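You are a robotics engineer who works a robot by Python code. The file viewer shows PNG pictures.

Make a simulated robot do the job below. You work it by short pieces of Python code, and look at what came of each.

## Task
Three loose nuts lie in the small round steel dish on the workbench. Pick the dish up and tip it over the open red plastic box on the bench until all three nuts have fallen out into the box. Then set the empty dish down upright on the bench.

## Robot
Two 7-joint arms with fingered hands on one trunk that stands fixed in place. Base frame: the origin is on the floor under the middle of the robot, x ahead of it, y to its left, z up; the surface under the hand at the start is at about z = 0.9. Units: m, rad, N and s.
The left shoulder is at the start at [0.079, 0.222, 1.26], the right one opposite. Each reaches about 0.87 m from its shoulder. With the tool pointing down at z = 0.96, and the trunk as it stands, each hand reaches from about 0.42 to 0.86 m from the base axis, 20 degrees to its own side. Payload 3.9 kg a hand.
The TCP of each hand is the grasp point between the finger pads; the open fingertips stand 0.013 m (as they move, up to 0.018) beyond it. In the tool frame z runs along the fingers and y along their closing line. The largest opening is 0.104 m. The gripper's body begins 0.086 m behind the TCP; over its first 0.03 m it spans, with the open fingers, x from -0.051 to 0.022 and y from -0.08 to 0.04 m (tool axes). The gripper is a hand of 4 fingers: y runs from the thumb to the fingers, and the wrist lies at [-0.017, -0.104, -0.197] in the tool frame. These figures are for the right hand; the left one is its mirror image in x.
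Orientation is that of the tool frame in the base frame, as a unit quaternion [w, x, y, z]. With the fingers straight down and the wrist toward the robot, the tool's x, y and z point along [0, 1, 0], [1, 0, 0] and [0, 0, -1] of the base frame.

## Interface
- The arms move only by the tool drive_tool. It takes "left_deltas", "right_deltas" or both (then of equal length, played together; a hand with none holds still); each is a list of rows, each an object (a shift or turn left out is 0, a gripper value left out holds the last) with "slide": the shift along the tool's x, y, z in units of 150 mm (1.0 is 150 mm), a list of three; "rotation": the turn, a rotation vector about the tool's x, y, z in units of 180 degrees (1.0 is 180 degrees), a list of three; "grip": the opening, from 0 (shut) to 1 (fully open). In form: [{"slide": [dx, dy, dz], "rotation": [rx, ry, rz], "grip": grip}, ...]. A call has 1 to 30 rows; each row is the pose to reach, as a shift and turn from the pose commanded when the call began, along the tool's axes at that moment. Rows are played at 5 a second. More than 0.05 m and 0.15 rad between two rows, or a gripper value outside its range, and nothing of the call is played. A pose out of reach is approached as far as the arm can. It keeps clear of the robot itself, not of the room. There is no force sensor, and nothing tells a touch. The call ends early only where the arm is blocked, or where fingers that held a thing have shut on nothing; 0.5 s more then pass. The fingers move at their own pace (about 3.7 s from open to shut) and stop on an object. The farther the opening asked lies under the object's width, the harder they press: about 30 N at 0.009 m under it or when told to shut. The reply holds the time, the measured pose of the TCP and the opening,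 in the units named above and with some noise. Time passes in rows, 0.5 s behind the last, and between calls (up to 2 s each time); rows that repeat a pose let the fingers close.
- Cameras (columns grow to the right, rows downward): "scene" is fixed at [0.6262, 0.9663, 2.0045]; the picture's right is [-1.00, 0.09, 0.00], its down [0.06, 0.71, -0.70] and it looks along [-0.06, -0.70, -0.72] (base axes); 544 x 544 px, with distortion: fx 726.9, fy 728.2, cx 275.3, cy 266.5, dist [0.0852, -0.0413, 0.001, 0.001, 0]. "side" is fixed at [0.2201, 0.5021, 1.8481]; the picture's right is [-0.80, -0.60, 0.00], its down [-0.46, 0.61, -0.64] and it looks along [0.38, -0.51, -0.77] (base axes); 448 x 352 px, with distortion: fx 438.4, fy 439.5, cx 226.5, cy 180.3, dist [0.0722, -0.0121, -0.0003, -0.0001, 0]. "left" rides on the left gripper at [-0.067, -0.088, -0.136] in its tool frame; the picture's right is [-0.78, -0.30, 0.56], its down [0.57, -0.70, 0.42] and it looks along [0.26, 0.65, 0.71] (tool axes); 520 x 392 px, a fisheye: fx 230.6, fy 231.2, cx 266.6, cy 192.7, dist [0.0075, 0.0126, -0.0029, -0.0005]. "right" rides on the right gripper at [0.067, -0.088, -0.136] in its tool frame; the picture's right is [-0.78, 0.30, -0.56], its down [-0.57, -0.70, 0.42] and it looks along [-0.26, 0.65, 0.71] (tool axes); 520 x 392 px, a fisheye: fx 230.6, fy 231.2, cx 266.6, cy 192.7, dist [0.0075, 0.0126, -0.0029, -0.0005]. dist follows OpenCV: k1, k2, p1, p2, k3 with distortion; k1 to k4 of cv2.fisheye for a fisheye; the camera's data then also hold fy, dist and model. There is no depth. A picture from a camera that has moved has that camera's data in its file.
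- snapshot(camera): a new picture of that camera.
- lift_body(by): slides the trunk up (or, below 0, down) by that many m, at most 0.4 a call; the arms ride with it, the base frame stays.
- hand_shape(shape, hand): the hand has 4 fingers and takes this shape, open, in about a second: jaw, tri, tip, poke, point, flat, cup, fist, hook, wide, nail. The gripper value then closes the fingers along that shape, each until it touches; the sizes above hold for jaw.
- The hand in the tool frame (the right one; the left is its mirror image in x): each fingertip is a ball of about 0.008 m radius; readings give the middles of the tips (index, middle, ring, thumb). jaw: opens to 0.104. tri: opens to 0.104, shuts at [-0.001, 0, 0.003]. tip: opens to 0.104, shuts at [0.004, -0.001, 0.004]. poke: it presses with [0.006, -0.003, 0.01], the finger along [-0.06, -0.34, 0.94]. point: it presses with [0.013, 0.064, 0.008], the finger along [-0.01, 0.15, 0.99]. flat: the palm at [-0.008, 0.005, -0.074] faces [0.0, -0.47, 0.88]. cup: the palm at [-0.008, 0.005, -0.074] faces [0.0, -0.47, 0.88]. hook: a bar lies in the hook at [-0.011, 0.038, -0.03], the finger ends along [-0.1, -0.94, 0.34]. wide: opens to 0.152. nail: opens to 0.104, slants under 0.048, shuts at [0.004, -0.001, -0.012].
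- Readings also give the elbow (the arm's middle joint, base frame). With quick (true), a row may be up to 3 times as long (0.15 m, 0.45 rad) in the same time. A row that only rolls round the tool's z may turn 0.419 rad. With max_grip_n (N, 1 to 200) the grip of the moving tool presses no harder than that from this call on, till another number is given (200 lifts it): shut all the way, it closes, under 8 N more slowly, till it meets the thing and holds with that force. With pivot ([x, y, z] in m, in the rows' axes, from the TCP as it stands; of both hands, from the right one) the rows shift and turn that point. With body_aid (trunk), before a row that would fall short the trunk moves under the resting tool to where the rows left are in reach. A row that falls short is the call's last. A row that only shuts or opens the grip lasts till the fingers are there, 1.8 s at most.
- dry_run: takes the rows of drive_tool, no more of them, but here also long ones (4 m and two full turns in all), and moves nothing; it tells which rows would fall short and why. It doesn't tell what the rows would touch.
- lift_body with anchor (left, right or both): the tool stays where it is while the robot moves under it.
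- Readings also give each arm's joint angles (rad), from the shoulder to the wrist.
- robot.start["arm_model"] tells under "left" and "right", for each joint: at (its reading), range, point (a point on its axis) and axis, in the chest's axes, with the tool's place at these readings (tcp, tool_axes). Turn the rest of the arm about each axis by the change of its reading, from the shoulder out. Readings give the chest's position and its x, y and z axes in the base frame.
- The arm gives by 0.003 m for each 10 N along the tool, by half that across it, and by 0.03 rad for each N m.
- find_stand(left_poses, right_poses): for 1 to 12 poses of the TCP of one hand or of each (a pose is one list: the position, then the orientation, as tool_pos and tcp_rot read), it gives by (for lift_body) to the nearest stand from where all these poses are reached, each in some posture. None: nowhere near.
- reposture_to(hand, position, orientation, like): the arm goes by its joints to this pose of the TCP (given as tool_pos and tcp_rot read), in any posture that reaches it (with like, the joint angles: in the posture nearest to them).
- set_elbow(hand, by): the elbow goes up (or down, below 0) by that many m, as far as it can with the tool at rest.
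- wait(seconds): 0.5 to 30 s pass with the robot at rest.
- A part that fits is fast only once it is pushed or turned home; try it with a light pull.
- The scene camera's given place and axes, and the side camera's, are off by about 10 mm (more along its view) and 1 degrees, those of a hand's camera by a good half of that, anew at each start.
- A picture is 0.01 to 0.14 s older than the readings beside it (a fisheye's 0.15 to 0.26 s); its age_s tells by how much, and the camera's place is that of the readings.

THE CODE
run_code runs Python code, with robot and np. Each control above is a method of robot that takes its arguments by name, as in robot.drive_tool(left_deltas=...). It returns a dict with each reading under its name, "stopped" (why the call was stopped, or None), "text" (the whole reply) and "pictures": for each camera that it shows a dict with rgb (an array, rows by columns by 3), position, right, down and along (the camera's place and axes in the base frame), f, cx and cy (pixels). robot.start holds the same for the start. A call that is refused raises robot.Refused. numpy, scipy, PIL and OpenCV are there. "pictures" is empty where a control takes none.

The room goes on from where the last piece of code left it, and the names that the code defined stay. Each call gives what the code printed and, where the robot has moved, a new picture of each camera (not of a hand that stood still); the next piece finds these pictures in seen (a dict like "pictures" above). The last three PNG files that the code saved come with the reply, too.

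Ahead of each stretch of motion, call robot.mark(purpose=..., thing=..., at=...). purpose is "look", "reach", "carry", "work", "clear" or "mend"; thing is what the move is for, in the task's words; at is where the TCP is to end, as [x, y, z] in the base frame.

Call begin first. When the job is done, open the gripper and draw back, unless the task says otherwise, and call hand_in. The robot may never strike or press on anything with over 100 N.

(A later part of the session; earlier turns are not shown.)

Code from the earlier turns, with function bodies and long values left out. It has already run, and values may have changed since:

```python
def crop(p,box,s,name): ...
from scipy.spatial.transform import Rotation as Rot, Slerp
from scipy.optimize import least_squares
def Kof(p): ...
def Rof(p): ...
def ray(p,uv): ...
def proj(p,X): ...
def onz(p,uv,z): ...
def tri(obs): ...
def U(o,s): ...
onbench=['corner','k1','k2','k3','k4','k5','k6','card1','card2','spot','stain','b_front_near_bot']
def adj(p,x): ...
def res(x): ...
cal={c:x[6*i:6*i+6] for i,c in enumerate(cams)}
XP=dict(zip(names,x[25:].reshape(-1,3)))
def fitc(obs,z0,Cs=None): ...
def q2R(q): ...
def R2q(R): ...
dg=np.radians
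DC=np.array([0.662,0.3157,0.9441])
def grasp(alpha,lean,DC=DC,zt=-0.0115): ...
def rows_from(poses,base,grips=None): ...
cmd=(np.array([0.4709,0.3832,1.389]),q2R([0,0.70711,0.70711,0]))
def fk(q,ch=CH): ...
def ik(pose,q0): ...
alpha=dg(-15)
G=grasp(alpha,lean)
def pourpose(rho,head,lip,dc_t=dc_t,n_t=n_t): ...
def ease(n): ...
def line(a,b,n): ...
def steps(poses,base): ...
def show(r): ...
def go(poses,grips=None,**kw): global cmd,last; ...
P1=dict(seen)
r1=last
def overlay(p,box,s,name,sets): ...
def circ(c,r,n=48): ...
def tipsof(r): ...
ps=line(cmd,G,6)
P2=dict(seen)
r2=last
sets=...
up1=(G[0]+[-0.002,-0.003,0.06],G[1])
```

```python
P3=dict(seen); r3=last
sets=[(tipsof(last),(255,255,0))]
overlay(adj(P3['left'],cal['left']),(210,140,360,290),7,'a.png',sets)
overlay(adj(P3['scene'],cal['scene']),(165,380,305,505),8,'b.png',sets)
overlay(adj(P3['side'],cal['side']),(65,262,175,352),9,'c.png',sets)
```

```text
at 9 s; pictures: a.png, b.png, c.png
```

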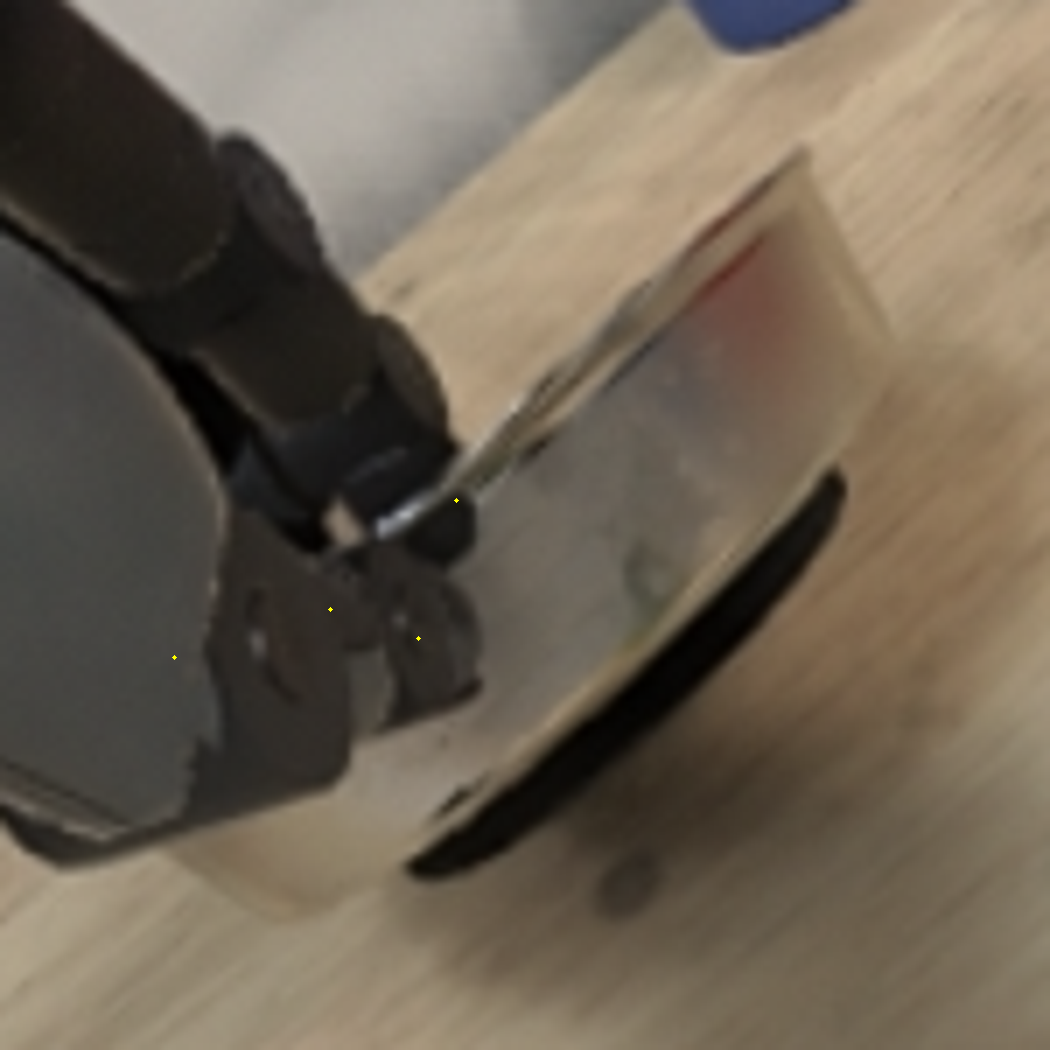

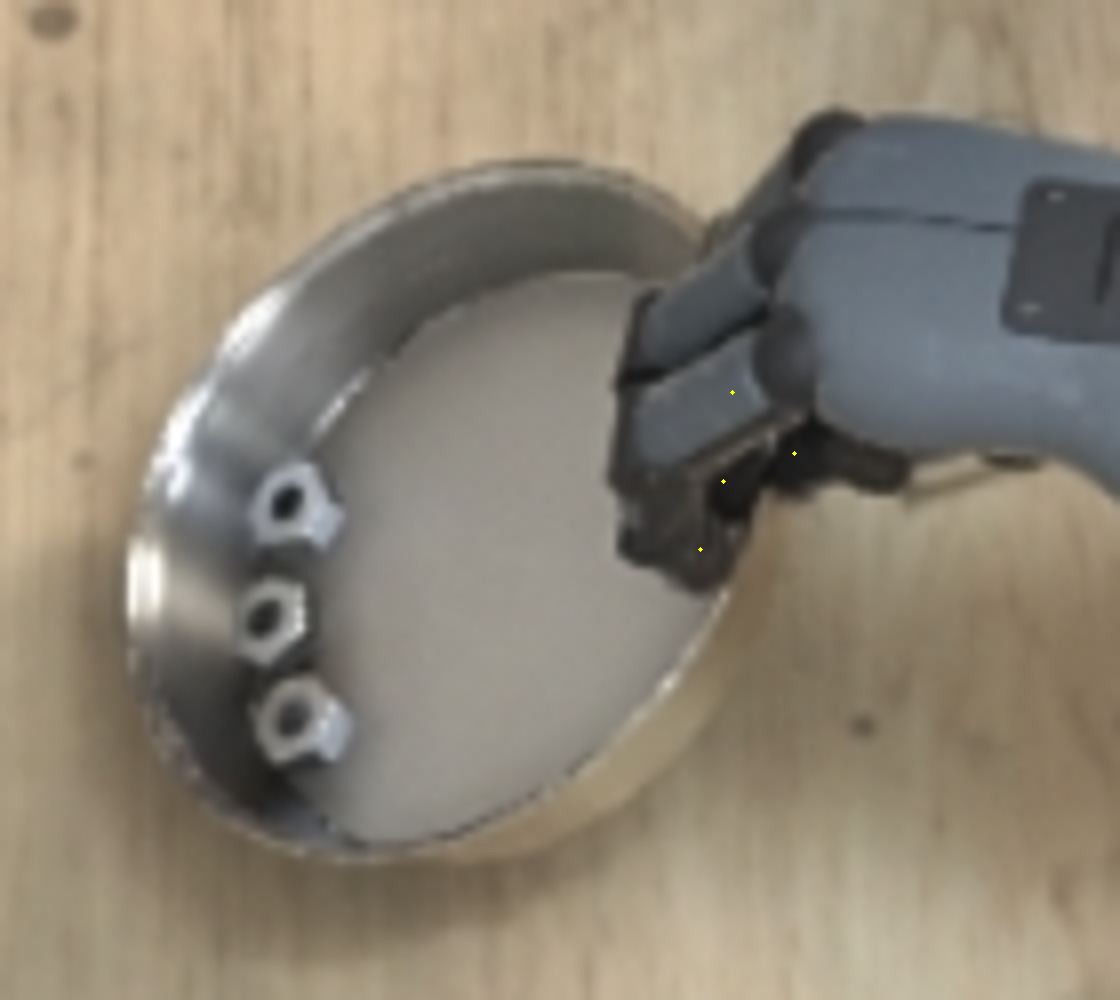

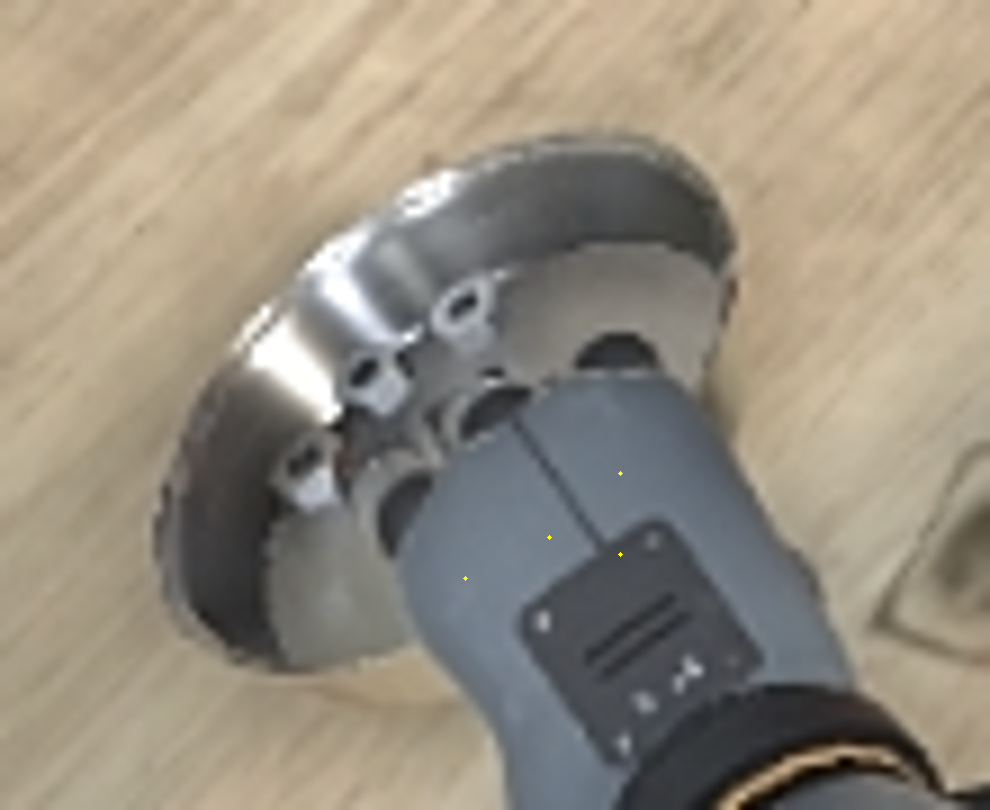

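```python
def circ3(c,n,r,m=360):
    n=np.array(n)/np.linalg.norm(n);u=np.cross(n,[0.3,0.9,0.1]);u/=np.linalg.norm(u);v=np.cross(n,u)
    t=np.linspace(0,2*np.pi,m,endpoint=False); return c+r*(np.outer(np.cos(t),u)+np.outer(np.sin(t),v))
def segd(uv,pl):
    a=pl;b=np.roll(pl,-1,0);d=b-a;out=[]
    for p in np.array(uv):
        t=np.clip(((p-a)*d).sum(1)/np.maximum((d*d).sum(1),1e-12),0,1);e=p-a-t[:,None]*d;k=np.argmin((e*e).sum(1))
        out.append(np.linalg.norm(e[k])*np.sign(d[k,0]*e[k,1]-d[k,1]*e[k,0]))
    return np.array(out)
def fitdish(PP,obs,c0,n0,obsf={}):
    Cs={c:adj(PP[c],cal[c]) for c in set(obs)|set(obsf)}
    def un(v): return v[:3],Rot.from_rotvec(v[3:]).apply(n0)
    def f(v):
        c,n=un(v)
        return np.concatenate([segd(uv,proj(Cs[k],circ3(c,n,.0737))) for k,uv in obs.items()]+[segd(uv,proj(Cs[k],circ3(c-0.0283*n,n,.0632))) for k,uv in obsf.items()]+[v[3:]*.01])
    s=least_squares(f,np.r_[c0,0,0,0],x_scale=[.01]*3+[.1]*3); return (*un(s.x),np.sqrt(np.mean(s.fun**2)))
def dsets(c,n): return [(circ3(c,n,.0737,48),(255,0,0)),(circ3(c-.0283*n,n,.0632,48),(0,255,0)),(circ3(c-.0398*n,n,.047,48),(0,255,255))]
a=U((210,140),7);b=U((165,380),8);c=U((65,262),9)
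obs={'scene':[b(*t) for t in [(133,590),(150,490),(185,410),(245,318),(330,243),(430,185),(540,163),(630,180),(695,228),(720,605),(668,684),(550,792),(450,840),(350,856),(250,832),(170,750),(140,680)]],
'side':[c(*t) for t in [(160,540),(180,450),(252,332),(330,250),(425,185),(520,146),(610,136),(690,165),(732,240),(722,310),(185,620),(250,662),(320,672),(390,657)]],
'left':[a(*t) for t in [(803,150),(390,530),(550,378),(700,245)]]}
obsf={'scene':[b(*t) for t in [(325,425),(400,350),(480,295),(580,270)]],'side':[c(*t) for t in [(620,243),(690,258),(540,258),(268,560),(275,630)]]}
c3,n3,e=fitdish(P3,obs,[.66,.313,.97],np.array([.42,-.1,.9])/np.linalg.norm([.42,-.1,.9]),obsf)
print(c3,n3,e,np.degrees(np.arccos(n3[2])))
for X,_ in dsets(c3,n3): print(X[:,2].min())
def tipsindish(r,c,n):
    T=tipsof(r)-c; h=T@n; return np.c_[h,np.linalg.norm(T-np.outer(h,n),axis=1)]
print(tipsindish(r2,DC,np.array([0,0,1.])));print(tipsindish(r3,c3,n3))
sets=dsets(c3,n3)
overlay(adj(P3['left'],cal['left']),(210,140,360,290),7,'a.png',sets)
overlay(adj(P3['scene'],cal['scene']),(165,380,305,505),8,'b.png',sets)
```

```text
[0.6578 0.3142 0.9677] [0.4439 0.0249 0.8957] 0.24685670971052187 26.39956012767293
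0.9349712442060052
0.9142883605622159
0.9111863849723365
[[-0.0099  0.0648]
 [-0.012   0.0643]
 [-0.005   0.0627]
 [-0.0139  0.0763]]
[[-0.0023  0.0646]
 [-0.0015  0.0637]
 [ 0.007   0.0689]
 [-0.0106  0.0739]]
at 9 s; pictures: a.png, b.png
```

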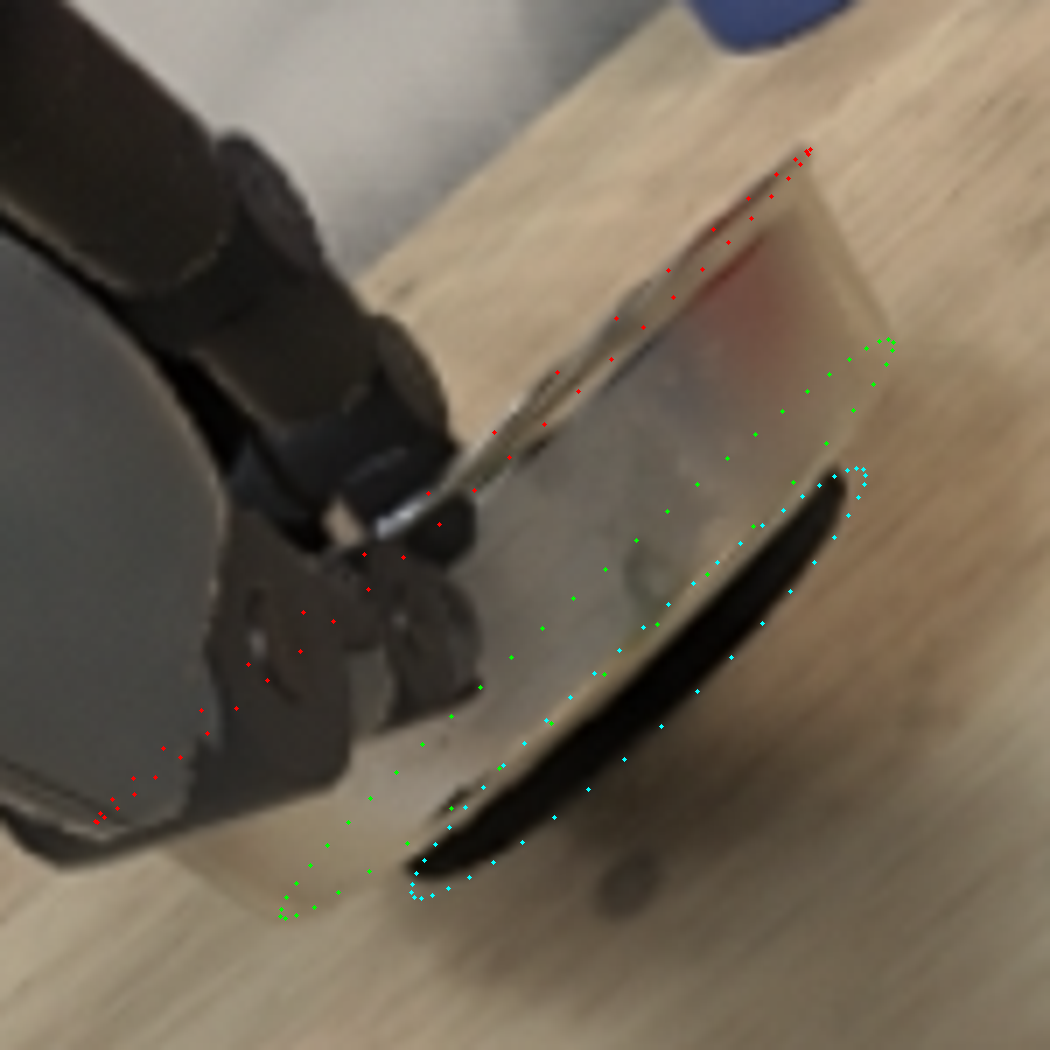

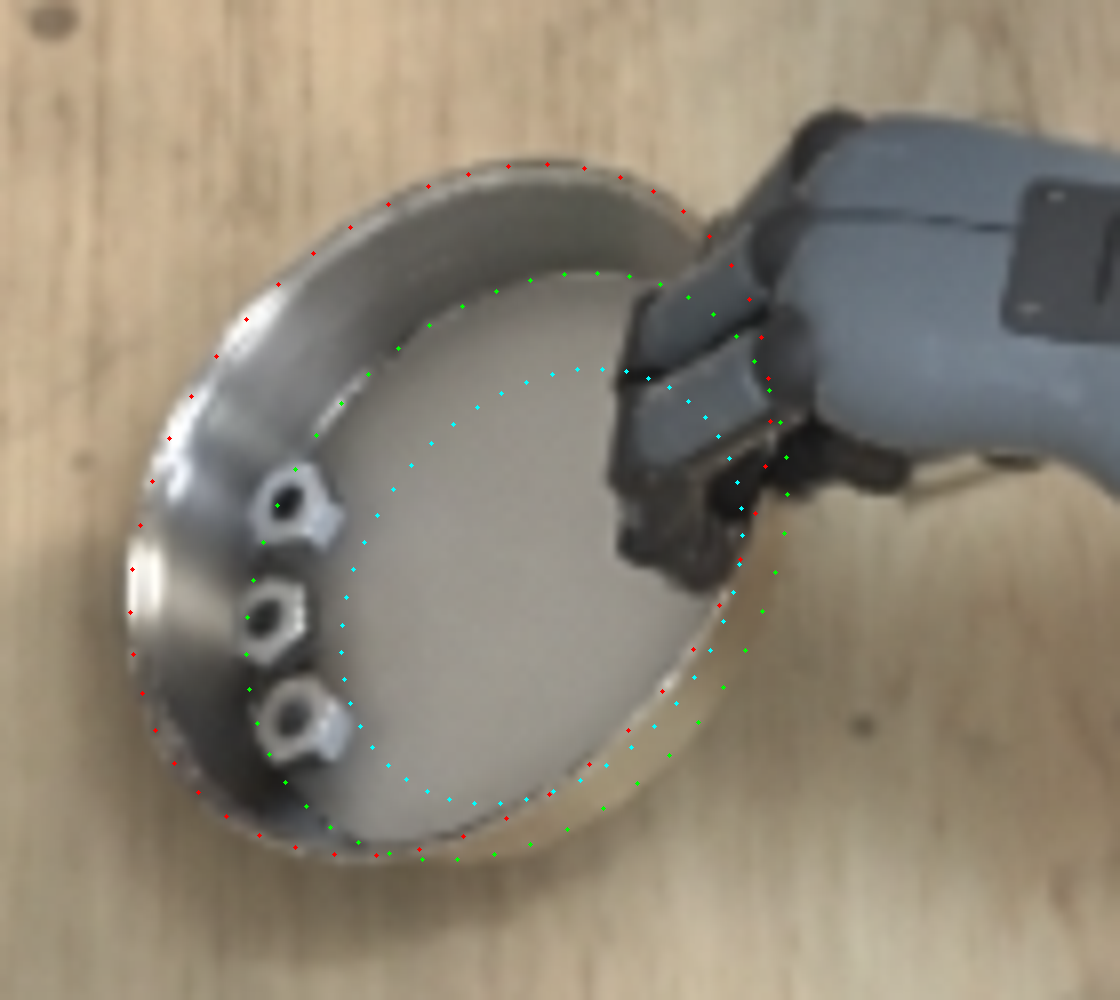

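```python
def gridset(r,x0):
    R=q2R(r['left_tcp_rot']);p=np.array(r['left_tool_pos'])
    g=np.array([[x0,y,z] for y in np.arange(-0.06,0.061,0.01) for z in np.arange(-0.09,0.011,0.01)])
    m=(abs(g[:,1])<1e-6)|(abs(g[:,2])<1e-6)
    return [(R.apply(g[~m])+p,(0,255,255)),(R.apply(g[m])+p,(255,0,0)),(tipsof(r),(255,255,0))]
def bright(p,g=0.55):
    q=dict(p);q['rgb']=(255*(p['rgb']/255.)**g).astype(np.uint8);return q
overlay(bright(P2['left']),(130,100,310,290),6,'a.png',gridset(r2,-0.009))
overlay(bright(adj(P3['scene'],cal['scene'])),(230,380,340,465),10,'b.png',gridset(r3,0.031))
overlay(bright(adj(P1['scene'],cal['scene'])),(235,385,345,470),10,'c.png',gridset(r1,0.0))
```

```text
at 9 s; pictures: a.png, b.png, c.png
```

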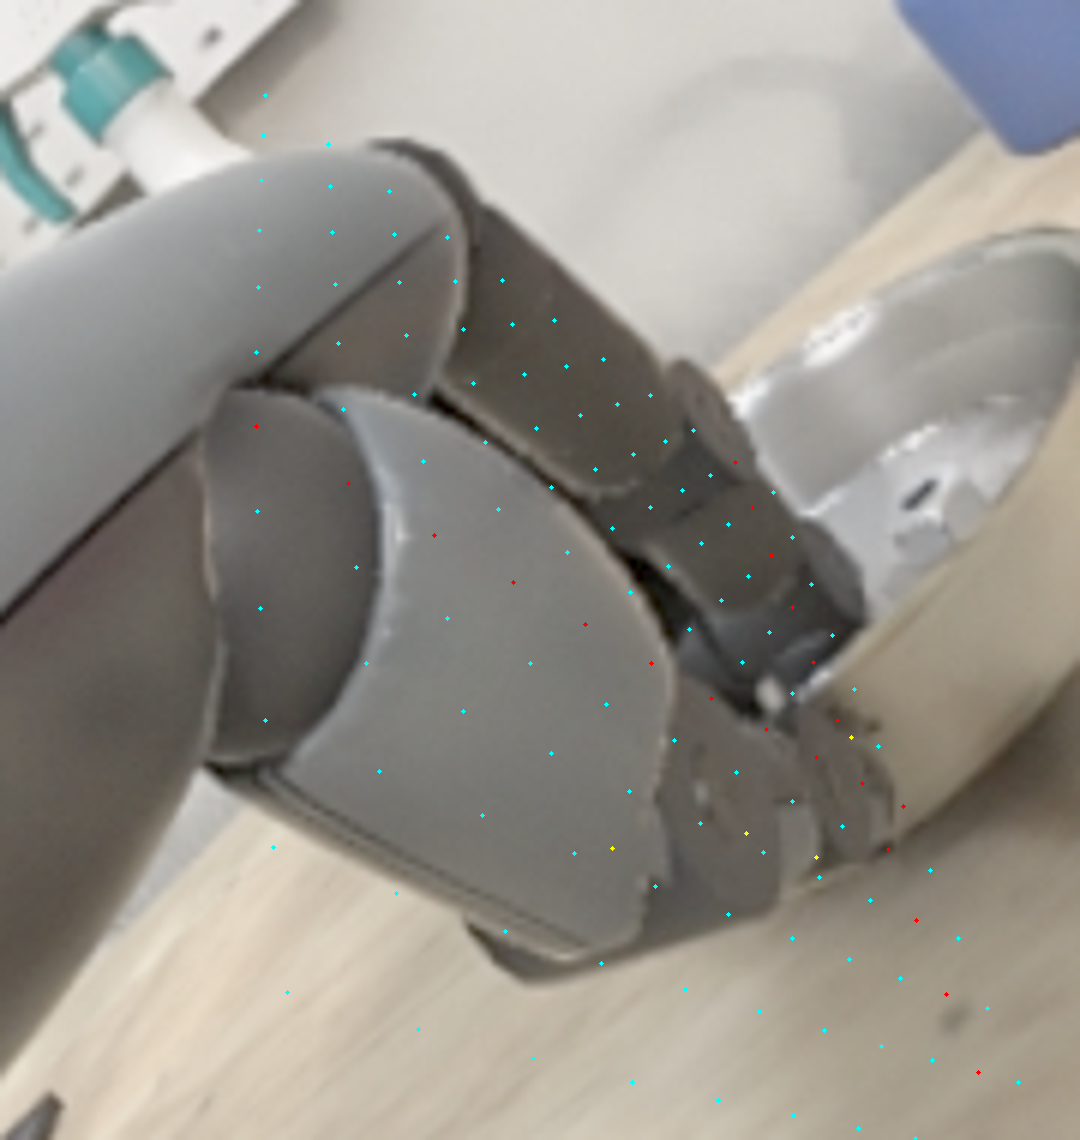

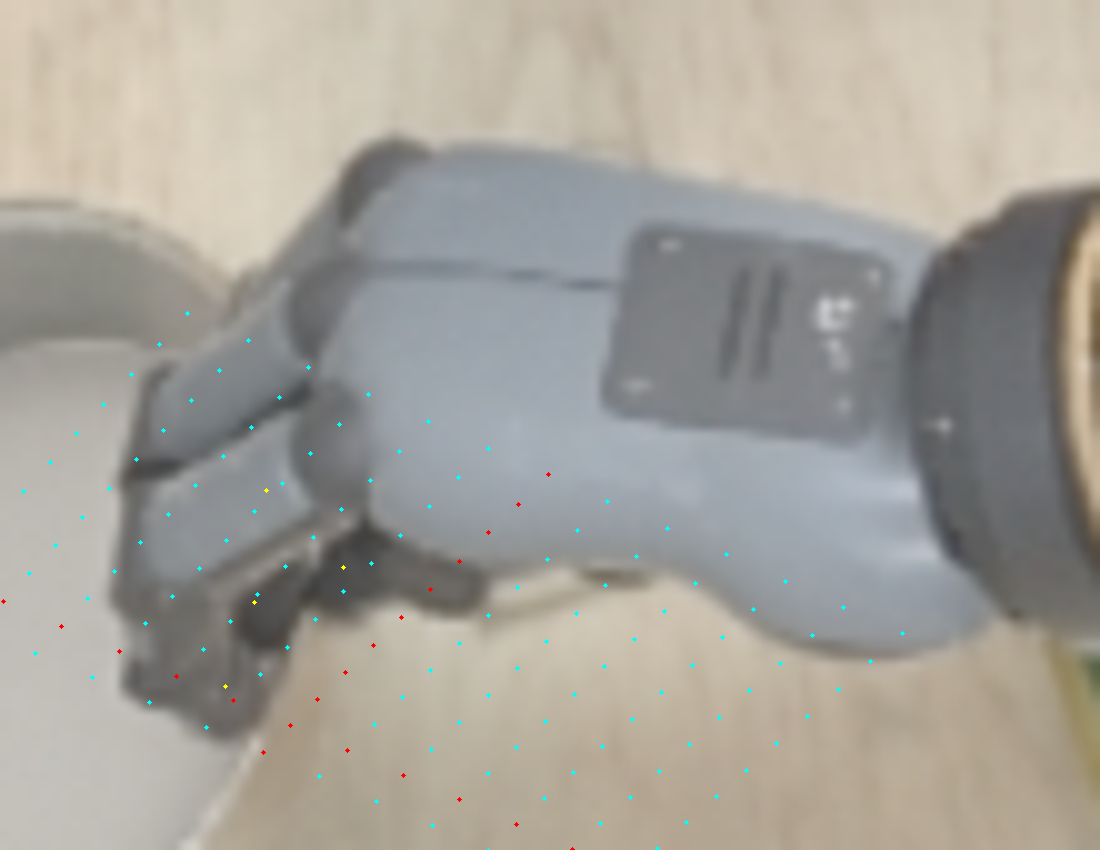

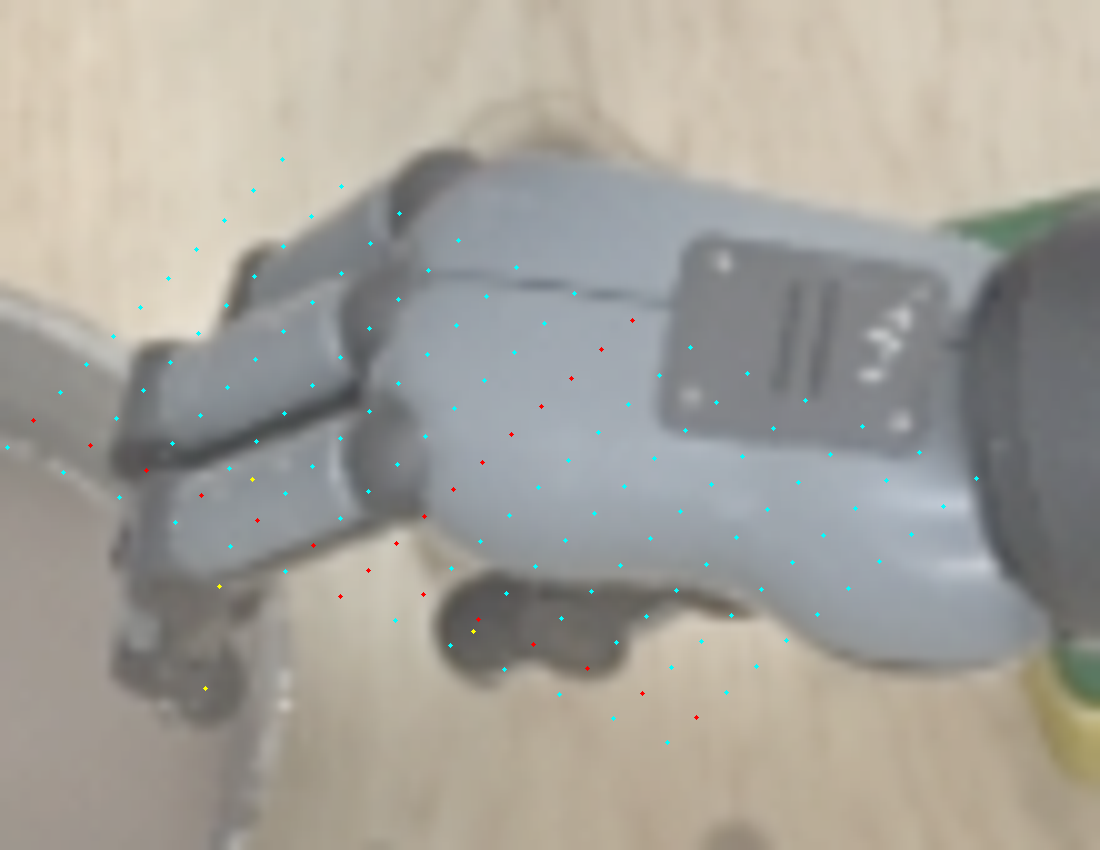

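```python
def Rgrasp(alpha,lean,roll):
    h=np.array([np.cos(alpha),np.sin(alpha),0]); return Rot.from_rotvec(-roll*h)*grasp(alpha,lean)[1]
R2=Rgrasp(alpha,dg(37),dg(0))
tl=np.array(r3['left_fingertips'])
# height at which the dish stands flat with the present hold
mid=(tl[0]+tl[1])/4+tl[3]/2
pmid=np.array([0.594,0.329,DC[2]-0.0072])
down=(pmid-R2.apply(mid),R2); print(down[0])
robot.mark(purpose='mend',thing='small round steel dish',at=down[0].tolist())
ps=line(cmd,down,8)
ps=[(p+np.array([0.008,0,0])*np.sin(np.pi*s),R) for (p,R),s in zip(ps,ease(8))]
r=go(ps+[down],[0]*8+[0.15])
```

```text
[0.5896 0.3293 0.9368]
stopped None
time_s: 12.9
left_tool_pos: [0.589, 0.3269, 0.9356]
left_tcp_rot: [0.253, 0.752, 0.576, 0.194]
left_gripper_width: 0.0155
left_shape: jaw
left_fingertips: [[-0.0084, 0.0164, 0.0033], [0.0115, 0.0162, 0.0035], [0.0312, 0.0165, 0.0011], [0.0003, -0.0173, 0.0032]]
left_joint angles: [-0.178, 0.747, -0.136, 1.932, 0.613, -0.29, 0.091]
left_elbow: [0.0475, 0.4174, 1.0422]
left joints allow a turn about the tool's z of: [5.061, -0.698]
trunk travel left (down, up): [-0.711, 0.229]
chest position: [0.0005, -0.0002, 1.2582]
chest axes: [[1.0, 0.0, -0.0001], [0.0, 1.0, 0.0], [0.0001, 0.0, 1.0]]
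aim [0.5896 0.3293 0.9368] [0.252 0.752 0.577 0.193]
at 13 s; pictures: scene, left, side
```

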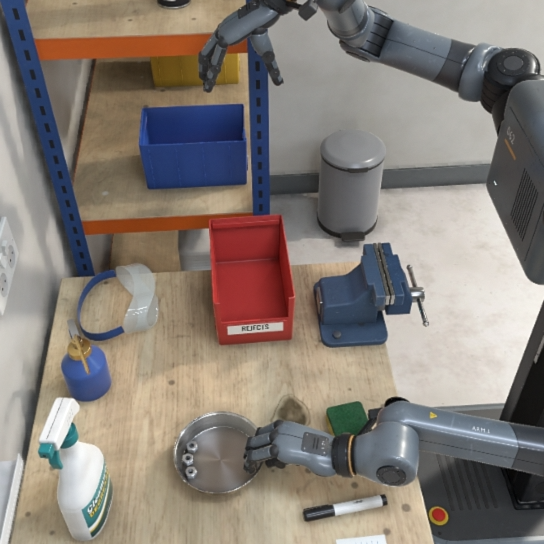

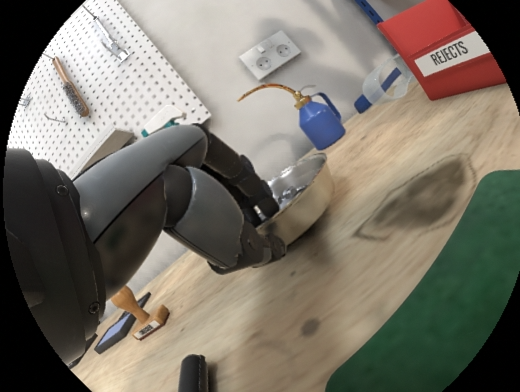

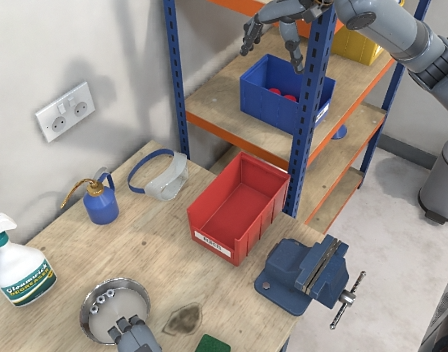

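```python
P4=dict(seen); r4=last
DC2=np.array([0.660,0.3157,0.9438])
sets=dsets(DC2,np.array([0,0,1.]))+[(tipsof(last),(255,255,0)),(np.array([XP[k] for k in onbench]),(0,0,255))]
overlay(bright(adj(P4['left'],cal['left']),.8),(200,140,350,295),7,'a.png',sets)
overlay(adj(P4['scene'],cal['scene']),(160,395,300,510),8,'b.png',sets)
print(tipsindish(r4,DC2,np.array([0,0,1.])),tipsof(r4))
for r_ in [r1,r2,r3,r4]: print(fk(np.array(r_['left_joint angles']),np.array(r_['chest position']))[0],r_['left_tool_pos'])
```

```text
[[-0.0009  0.0587]
 [-0.0012  0.0566]
 [ 0.0009  0.0623]
 [-0.0212  0.0836]] [[0.6014 0.3149 0.9429]
 [0.6065 0.3341 0.9426]
 [0.6105 0.3534 0.9447]
 [0.5776 0.3303 0.9226]]
[0.5762 0.3313 0.9845] [0.576, 0.3309, 0.9844]
[0.5922 0.3259 0.9322] [0.5906, 0.3259, 0.9329]
[0.5895 0.3242 0.9928] [0.5896, 0.3232, 0.9928]
[0.5899 0.3285 0.936 ] [0.589, 0.3269, 0.9356]
at 13 s; pictures: a.png, b.png
```

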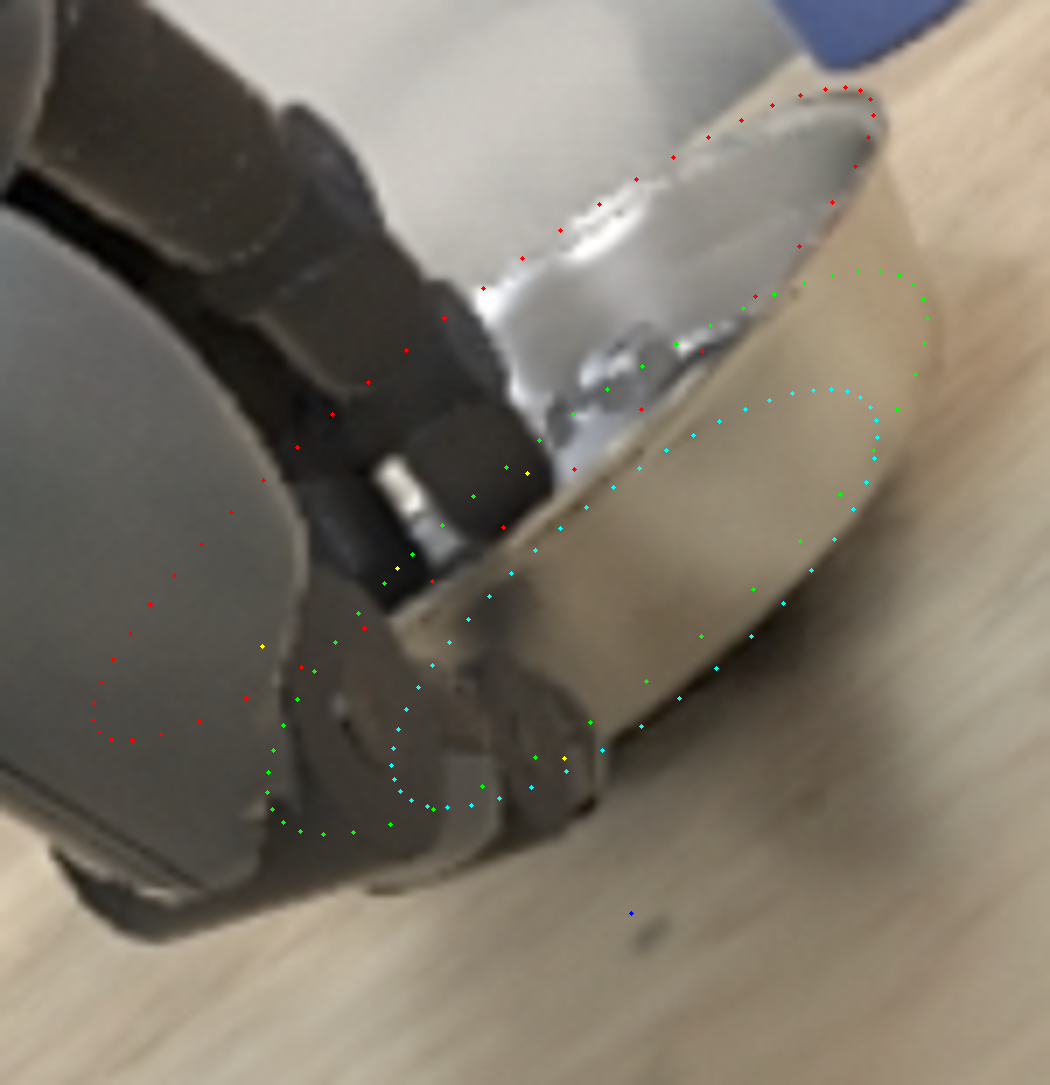

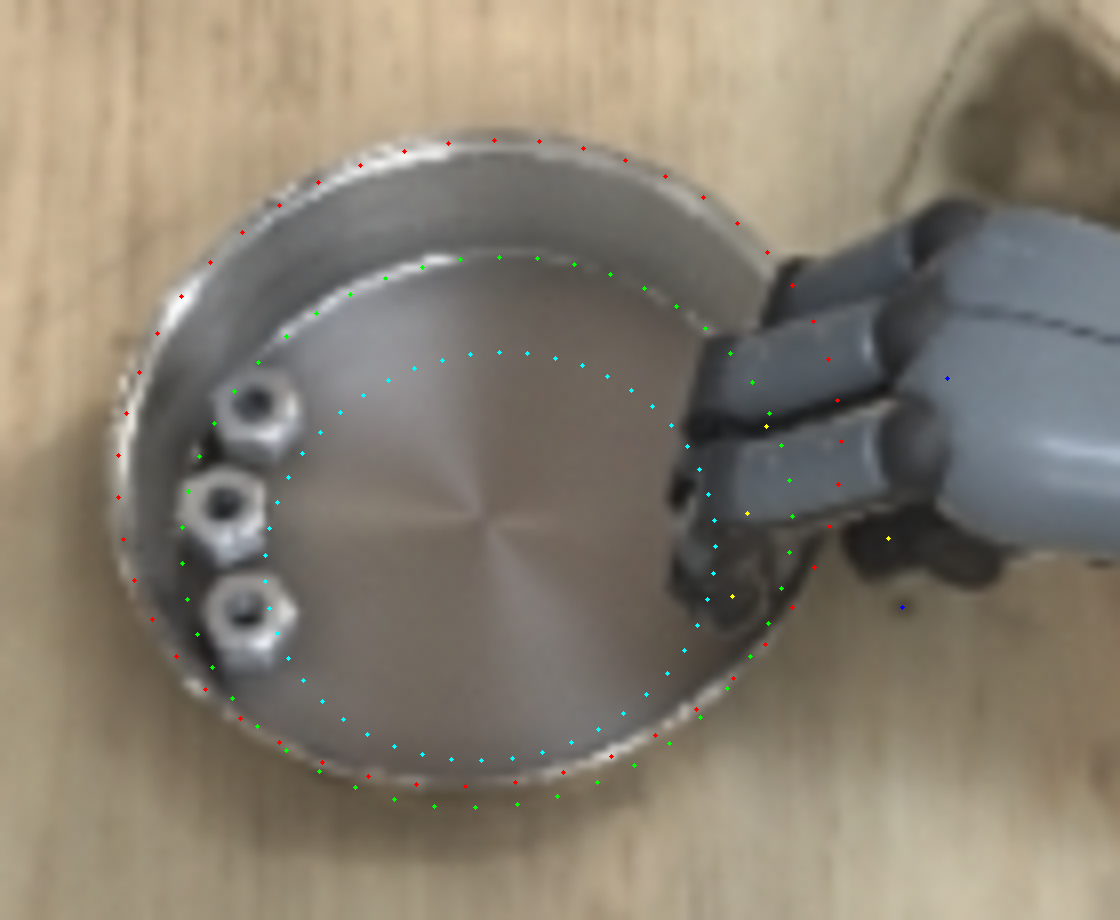

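```python
DC2=np.array([0.6605,0.3152,0.9438])
R3=Rgrasp(alpha,dg(38),dg(5))
h=np.array([np.cos(alpha),np.sin(alpha),0]); lft=np.cross([0,0,1.],h)
tl=np.array(r2['left_fingertips']); mid=(tl[0]+tl[1])/4+tl[3]/2
hm=-0.0195
pmid=DC2-(0.0698-0.007*0.36)*h+[0,0,hm]-0.0075*lft
G2=(pmid-R3.apply(mid),R3); print(G2[0]); T=R3.apply(tl)+G2[0]-DC2; print(np.c_[T[:,2],np.hypot(T[:,0],T[:,1])])
robot.mark(purpose='mend',thing='small round steel dish',at=G2[0].tolist())
r=go(line(cmd,G2,4)+[G2],[0.12]*4+[0.0])
P5=None
```

```text
[0.5912 0.3252 0.9252]
[[-0.0148  0.063 ]
 [-0.019   0.0622]
 [-0.0128  0.0623]
 [-0.0221  0.0736]]
stopped None
time_s: 15.1
left_tool_pos: [0.5916, 0.3234, 0.9242]
left_tcp_rot: [0.283, 0.741, 0.585, 0.167]
left_gripper_width: 0.0029
left_shape: jaw
left_fingertips: [[-0.0083, 0.0085, 0.0037], [0.0119, 0.0103, 0.0043], [0.0312, 0.0165, 0.0011], [-0.0001, -0.0047, 0.0019]]
left_joint angles: [-0.168, 0.773, -0.168, 1.894, 0.7, -0.222, 0.103]
left_elbow: [0.0532, 0.421, 1.0484]
left joints allow a turn about the tool's z of: [5.061, -0.698]
trunk travel left (down, up): [-0.711, 0.229]
chest position: [0.0008, -0.0004, 1.2582]
chest axes: [[1.0, 0.0, -0.0004], [0.0, 1.0, 0.0002], [0.0004, -0.0002, 1.0]]
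aim [0.5912 0.3252 0.9252] [0.283 0.741 0.586 0.165]
at 15 s; pictures: scene, left, side
```

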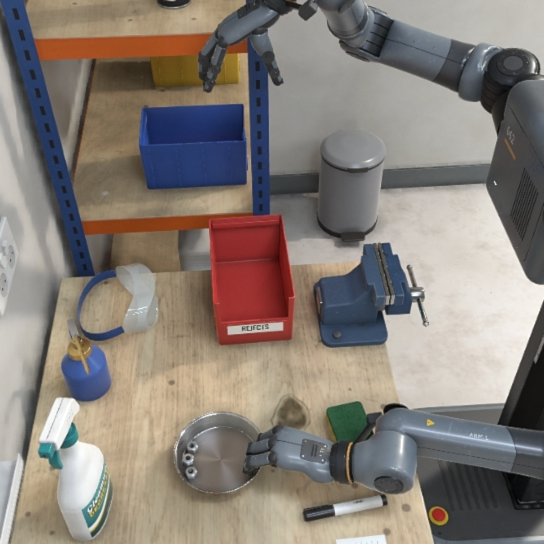

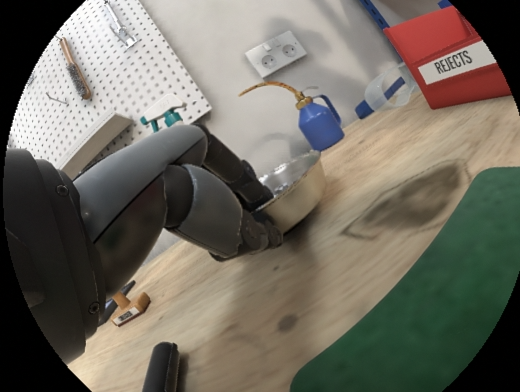

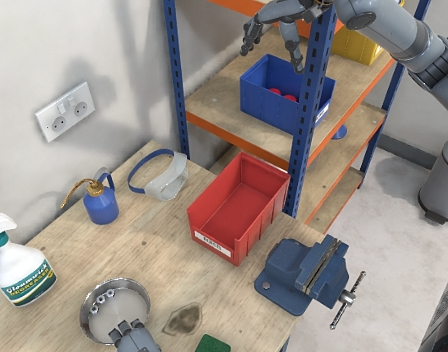

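```python
P5=dict(seen); r5=last
up2=(G2[0]+[0.0,-0.003,0.06],G2[1])
robot.mark(purpose='carry',thing='small round steel dish',at=up2[0].tolist())
r=go(line(cmd,up2,7))
```

```text
stopped None
time_s: 16.9
left_tool_pos: [0.5908, 0.3215, 0.9848]
left_tcp_rot: [0.282, 0.742, 0.585, 0.164]
left_gripper_width: 0.0019
left_shape: jaw
left_fingertips: [[-0.0082, 0.0101, 0.0039], [0.011, 0.0096, 0.0032], [0.031, 0.0136, -0.0001], [0.0002, -0.0038, 0.0014]]
left_joint angles: [-0.173, 0.803, -0.077, 2.028, 0.679, -0.37, 0.192]
left_elbow: [0.0526, 0.4304, 1.0553]
left joints allow a turn about the tool's z of: [0.349, -1.047]
trunk travel left (down, up): [-0.711, 0.229]
chest position: [0.001, 0.0001, 1.2582]
chest axes: [[1.0, 0.0, -0.0006], [0.0, 1.0, -0.0003], [0.0006, 0.0003, 1.0]]
aim [0.5912 0.3222 0.9852] [0.283 0.741 0.586 0.165]
at 17 s; pictures: scene, left, side
```

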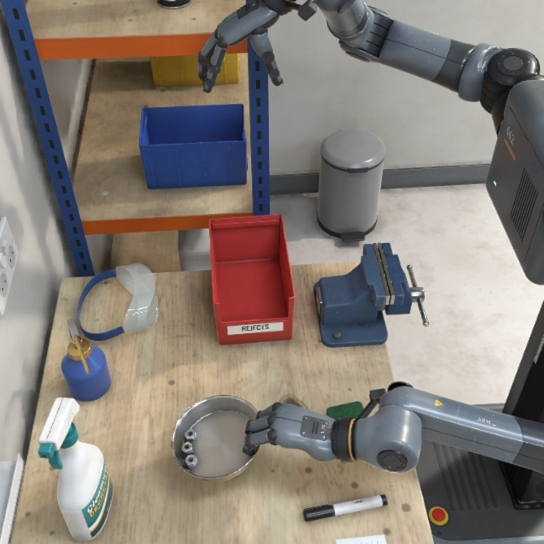

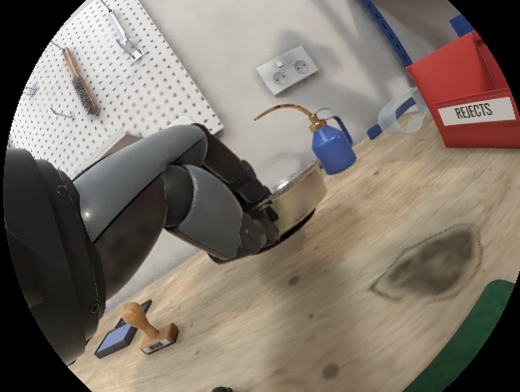

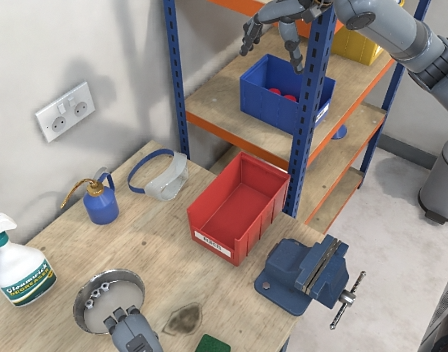

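```python
P6=dict(seen); r6=last
sets=[(tipsof(last),(255,255,0))]
overlay(bright(adj(P6['left'],cal['left']),.8),(210,140,360,290),7,'a.png',sets)
overlay(adj(P6['scene'],cal['scene']),(160,380,300,505),8,'b.png',sets)
overlay(adj(P6['side'],cal['side']),(65,262,175,352),9,'c.png',sets)
```

```text
at 17 s; pictures: a.png, b.png, c.png
```

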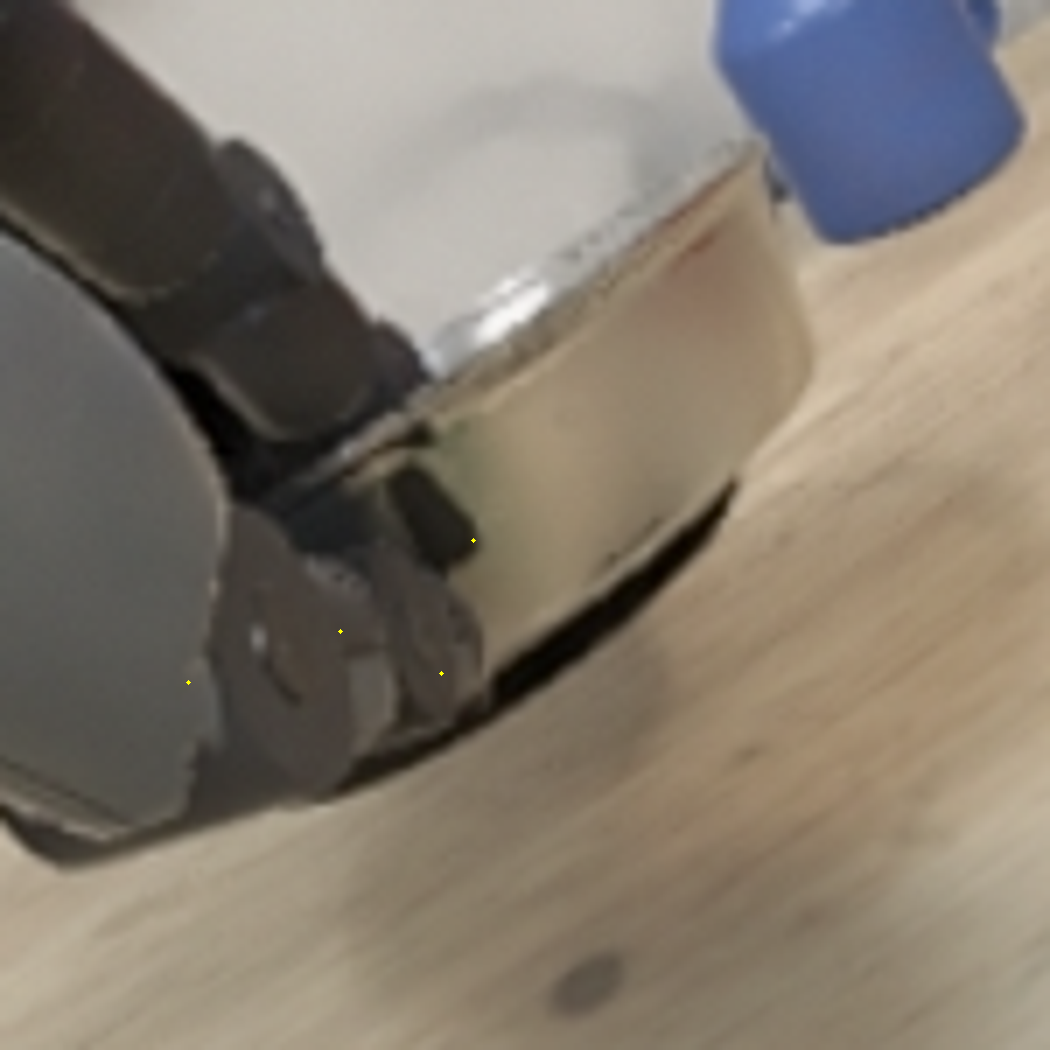

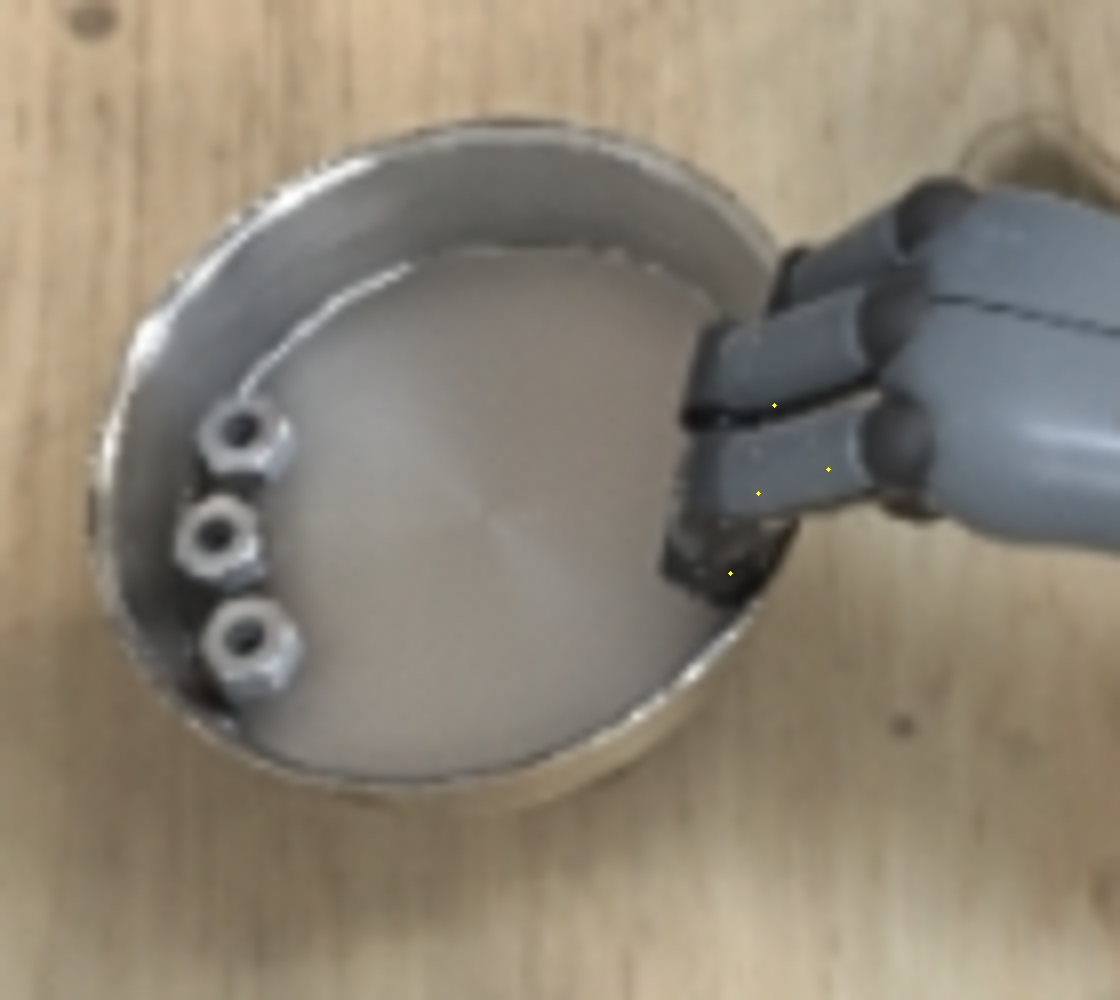

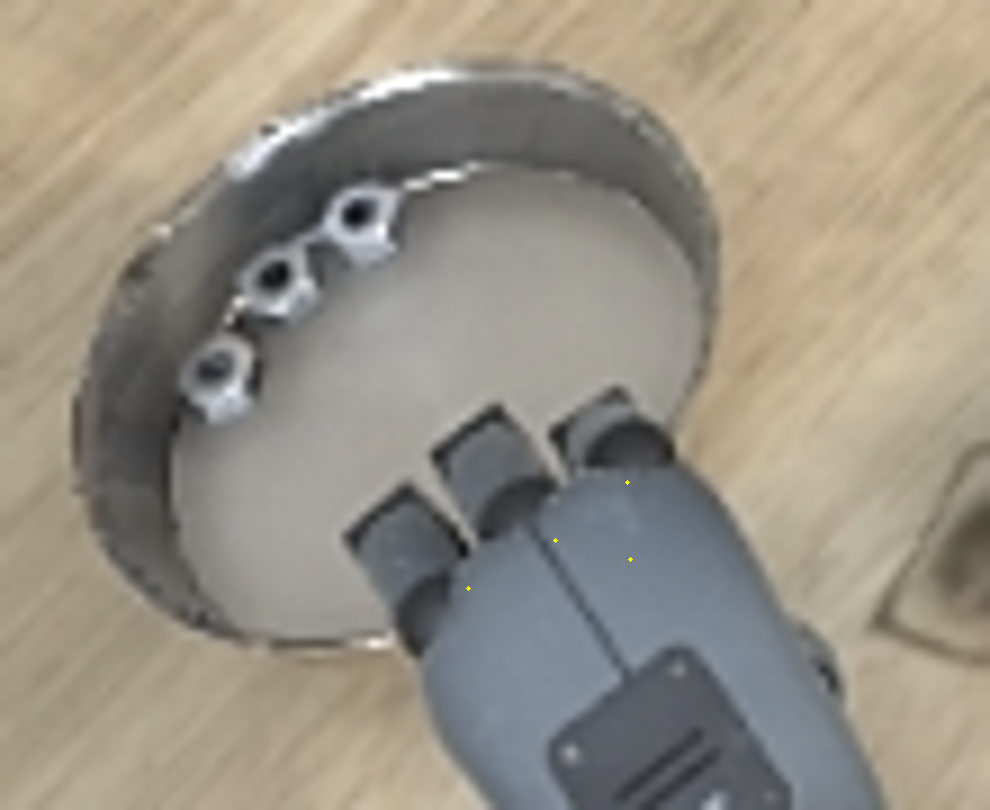

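```python
a=U((210,140),7);b=U((160,380),8);c=U((65,262),9)
obs={'scene':[b(*t) for t in [(97,500),(108,440),(143,335),(230,228),(300,182),(360,155),(500,122),(620,138),(710,185),(770,250),(790,545),(730,638),(690,675),(630,718),(520,765),(400,783),(280,765),(170,695),(112,600)]],
'side':[c(*t) for t in [(78,430),(100,335),(158,235),(245,152),(330,100),(420,70),(540,68),(630,105),(695,185),(718,270),(700,380),(100,530),(160,600),(230,635),(310,646),(375,643)]],
'left':[a(*t) for t in [(760,143),(340,458),(560,322),(500,288)]]}
obsf={'scene':[b(*t) for t in [(250,382),(320,315),(400,270),(500,250),(610,255),(700,293)]],'side':[c(*t) for t in [(440,177),(530,167),(620,190),(690,270),(172,480),(190,570)]]}
c6,n6,e=fitdish(P6,obs,[.66,.313,.99],np.array([.2,0,.98])/np.linalg.norm([.2,0,.98]),obsf)
print(c6,n6,e,np.degrees(np.arccos(n6[2])))
print(tipsindish(r5,DC2,np.array([0,0,1.])));print(tipsindish(r6,c6,n6))
dc_t=cmd[1].inv().apply(c6-cmd[0]); n_t=cmd[1].inv().apply(n6); print(dc_t,n_t,np.degrees(np.arctan2(n_t[1],-n_t[2])))
```

```text
[0.6614 0.3179 0.9955] [ 0.1485 -0.0055  0.9889] 0.40678270754233337 8.544879346098535
[[-0.0166  0.0624]
 [-0.0176  0.0579]
 [-0.0129  0.0592]
 [-0.024   0.072 ]]
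[[-0.0161  0.0613]
 [-0.017   0.0578]
 [-0.0129  0.0595]
 [-0.0248  0.0699]]
[0.0131 0.0614 0.0333] [-0.0532  0.7224 -0.6894] 46.340140650150786
at 17 s; pictures: none, as the robot has not moved
```

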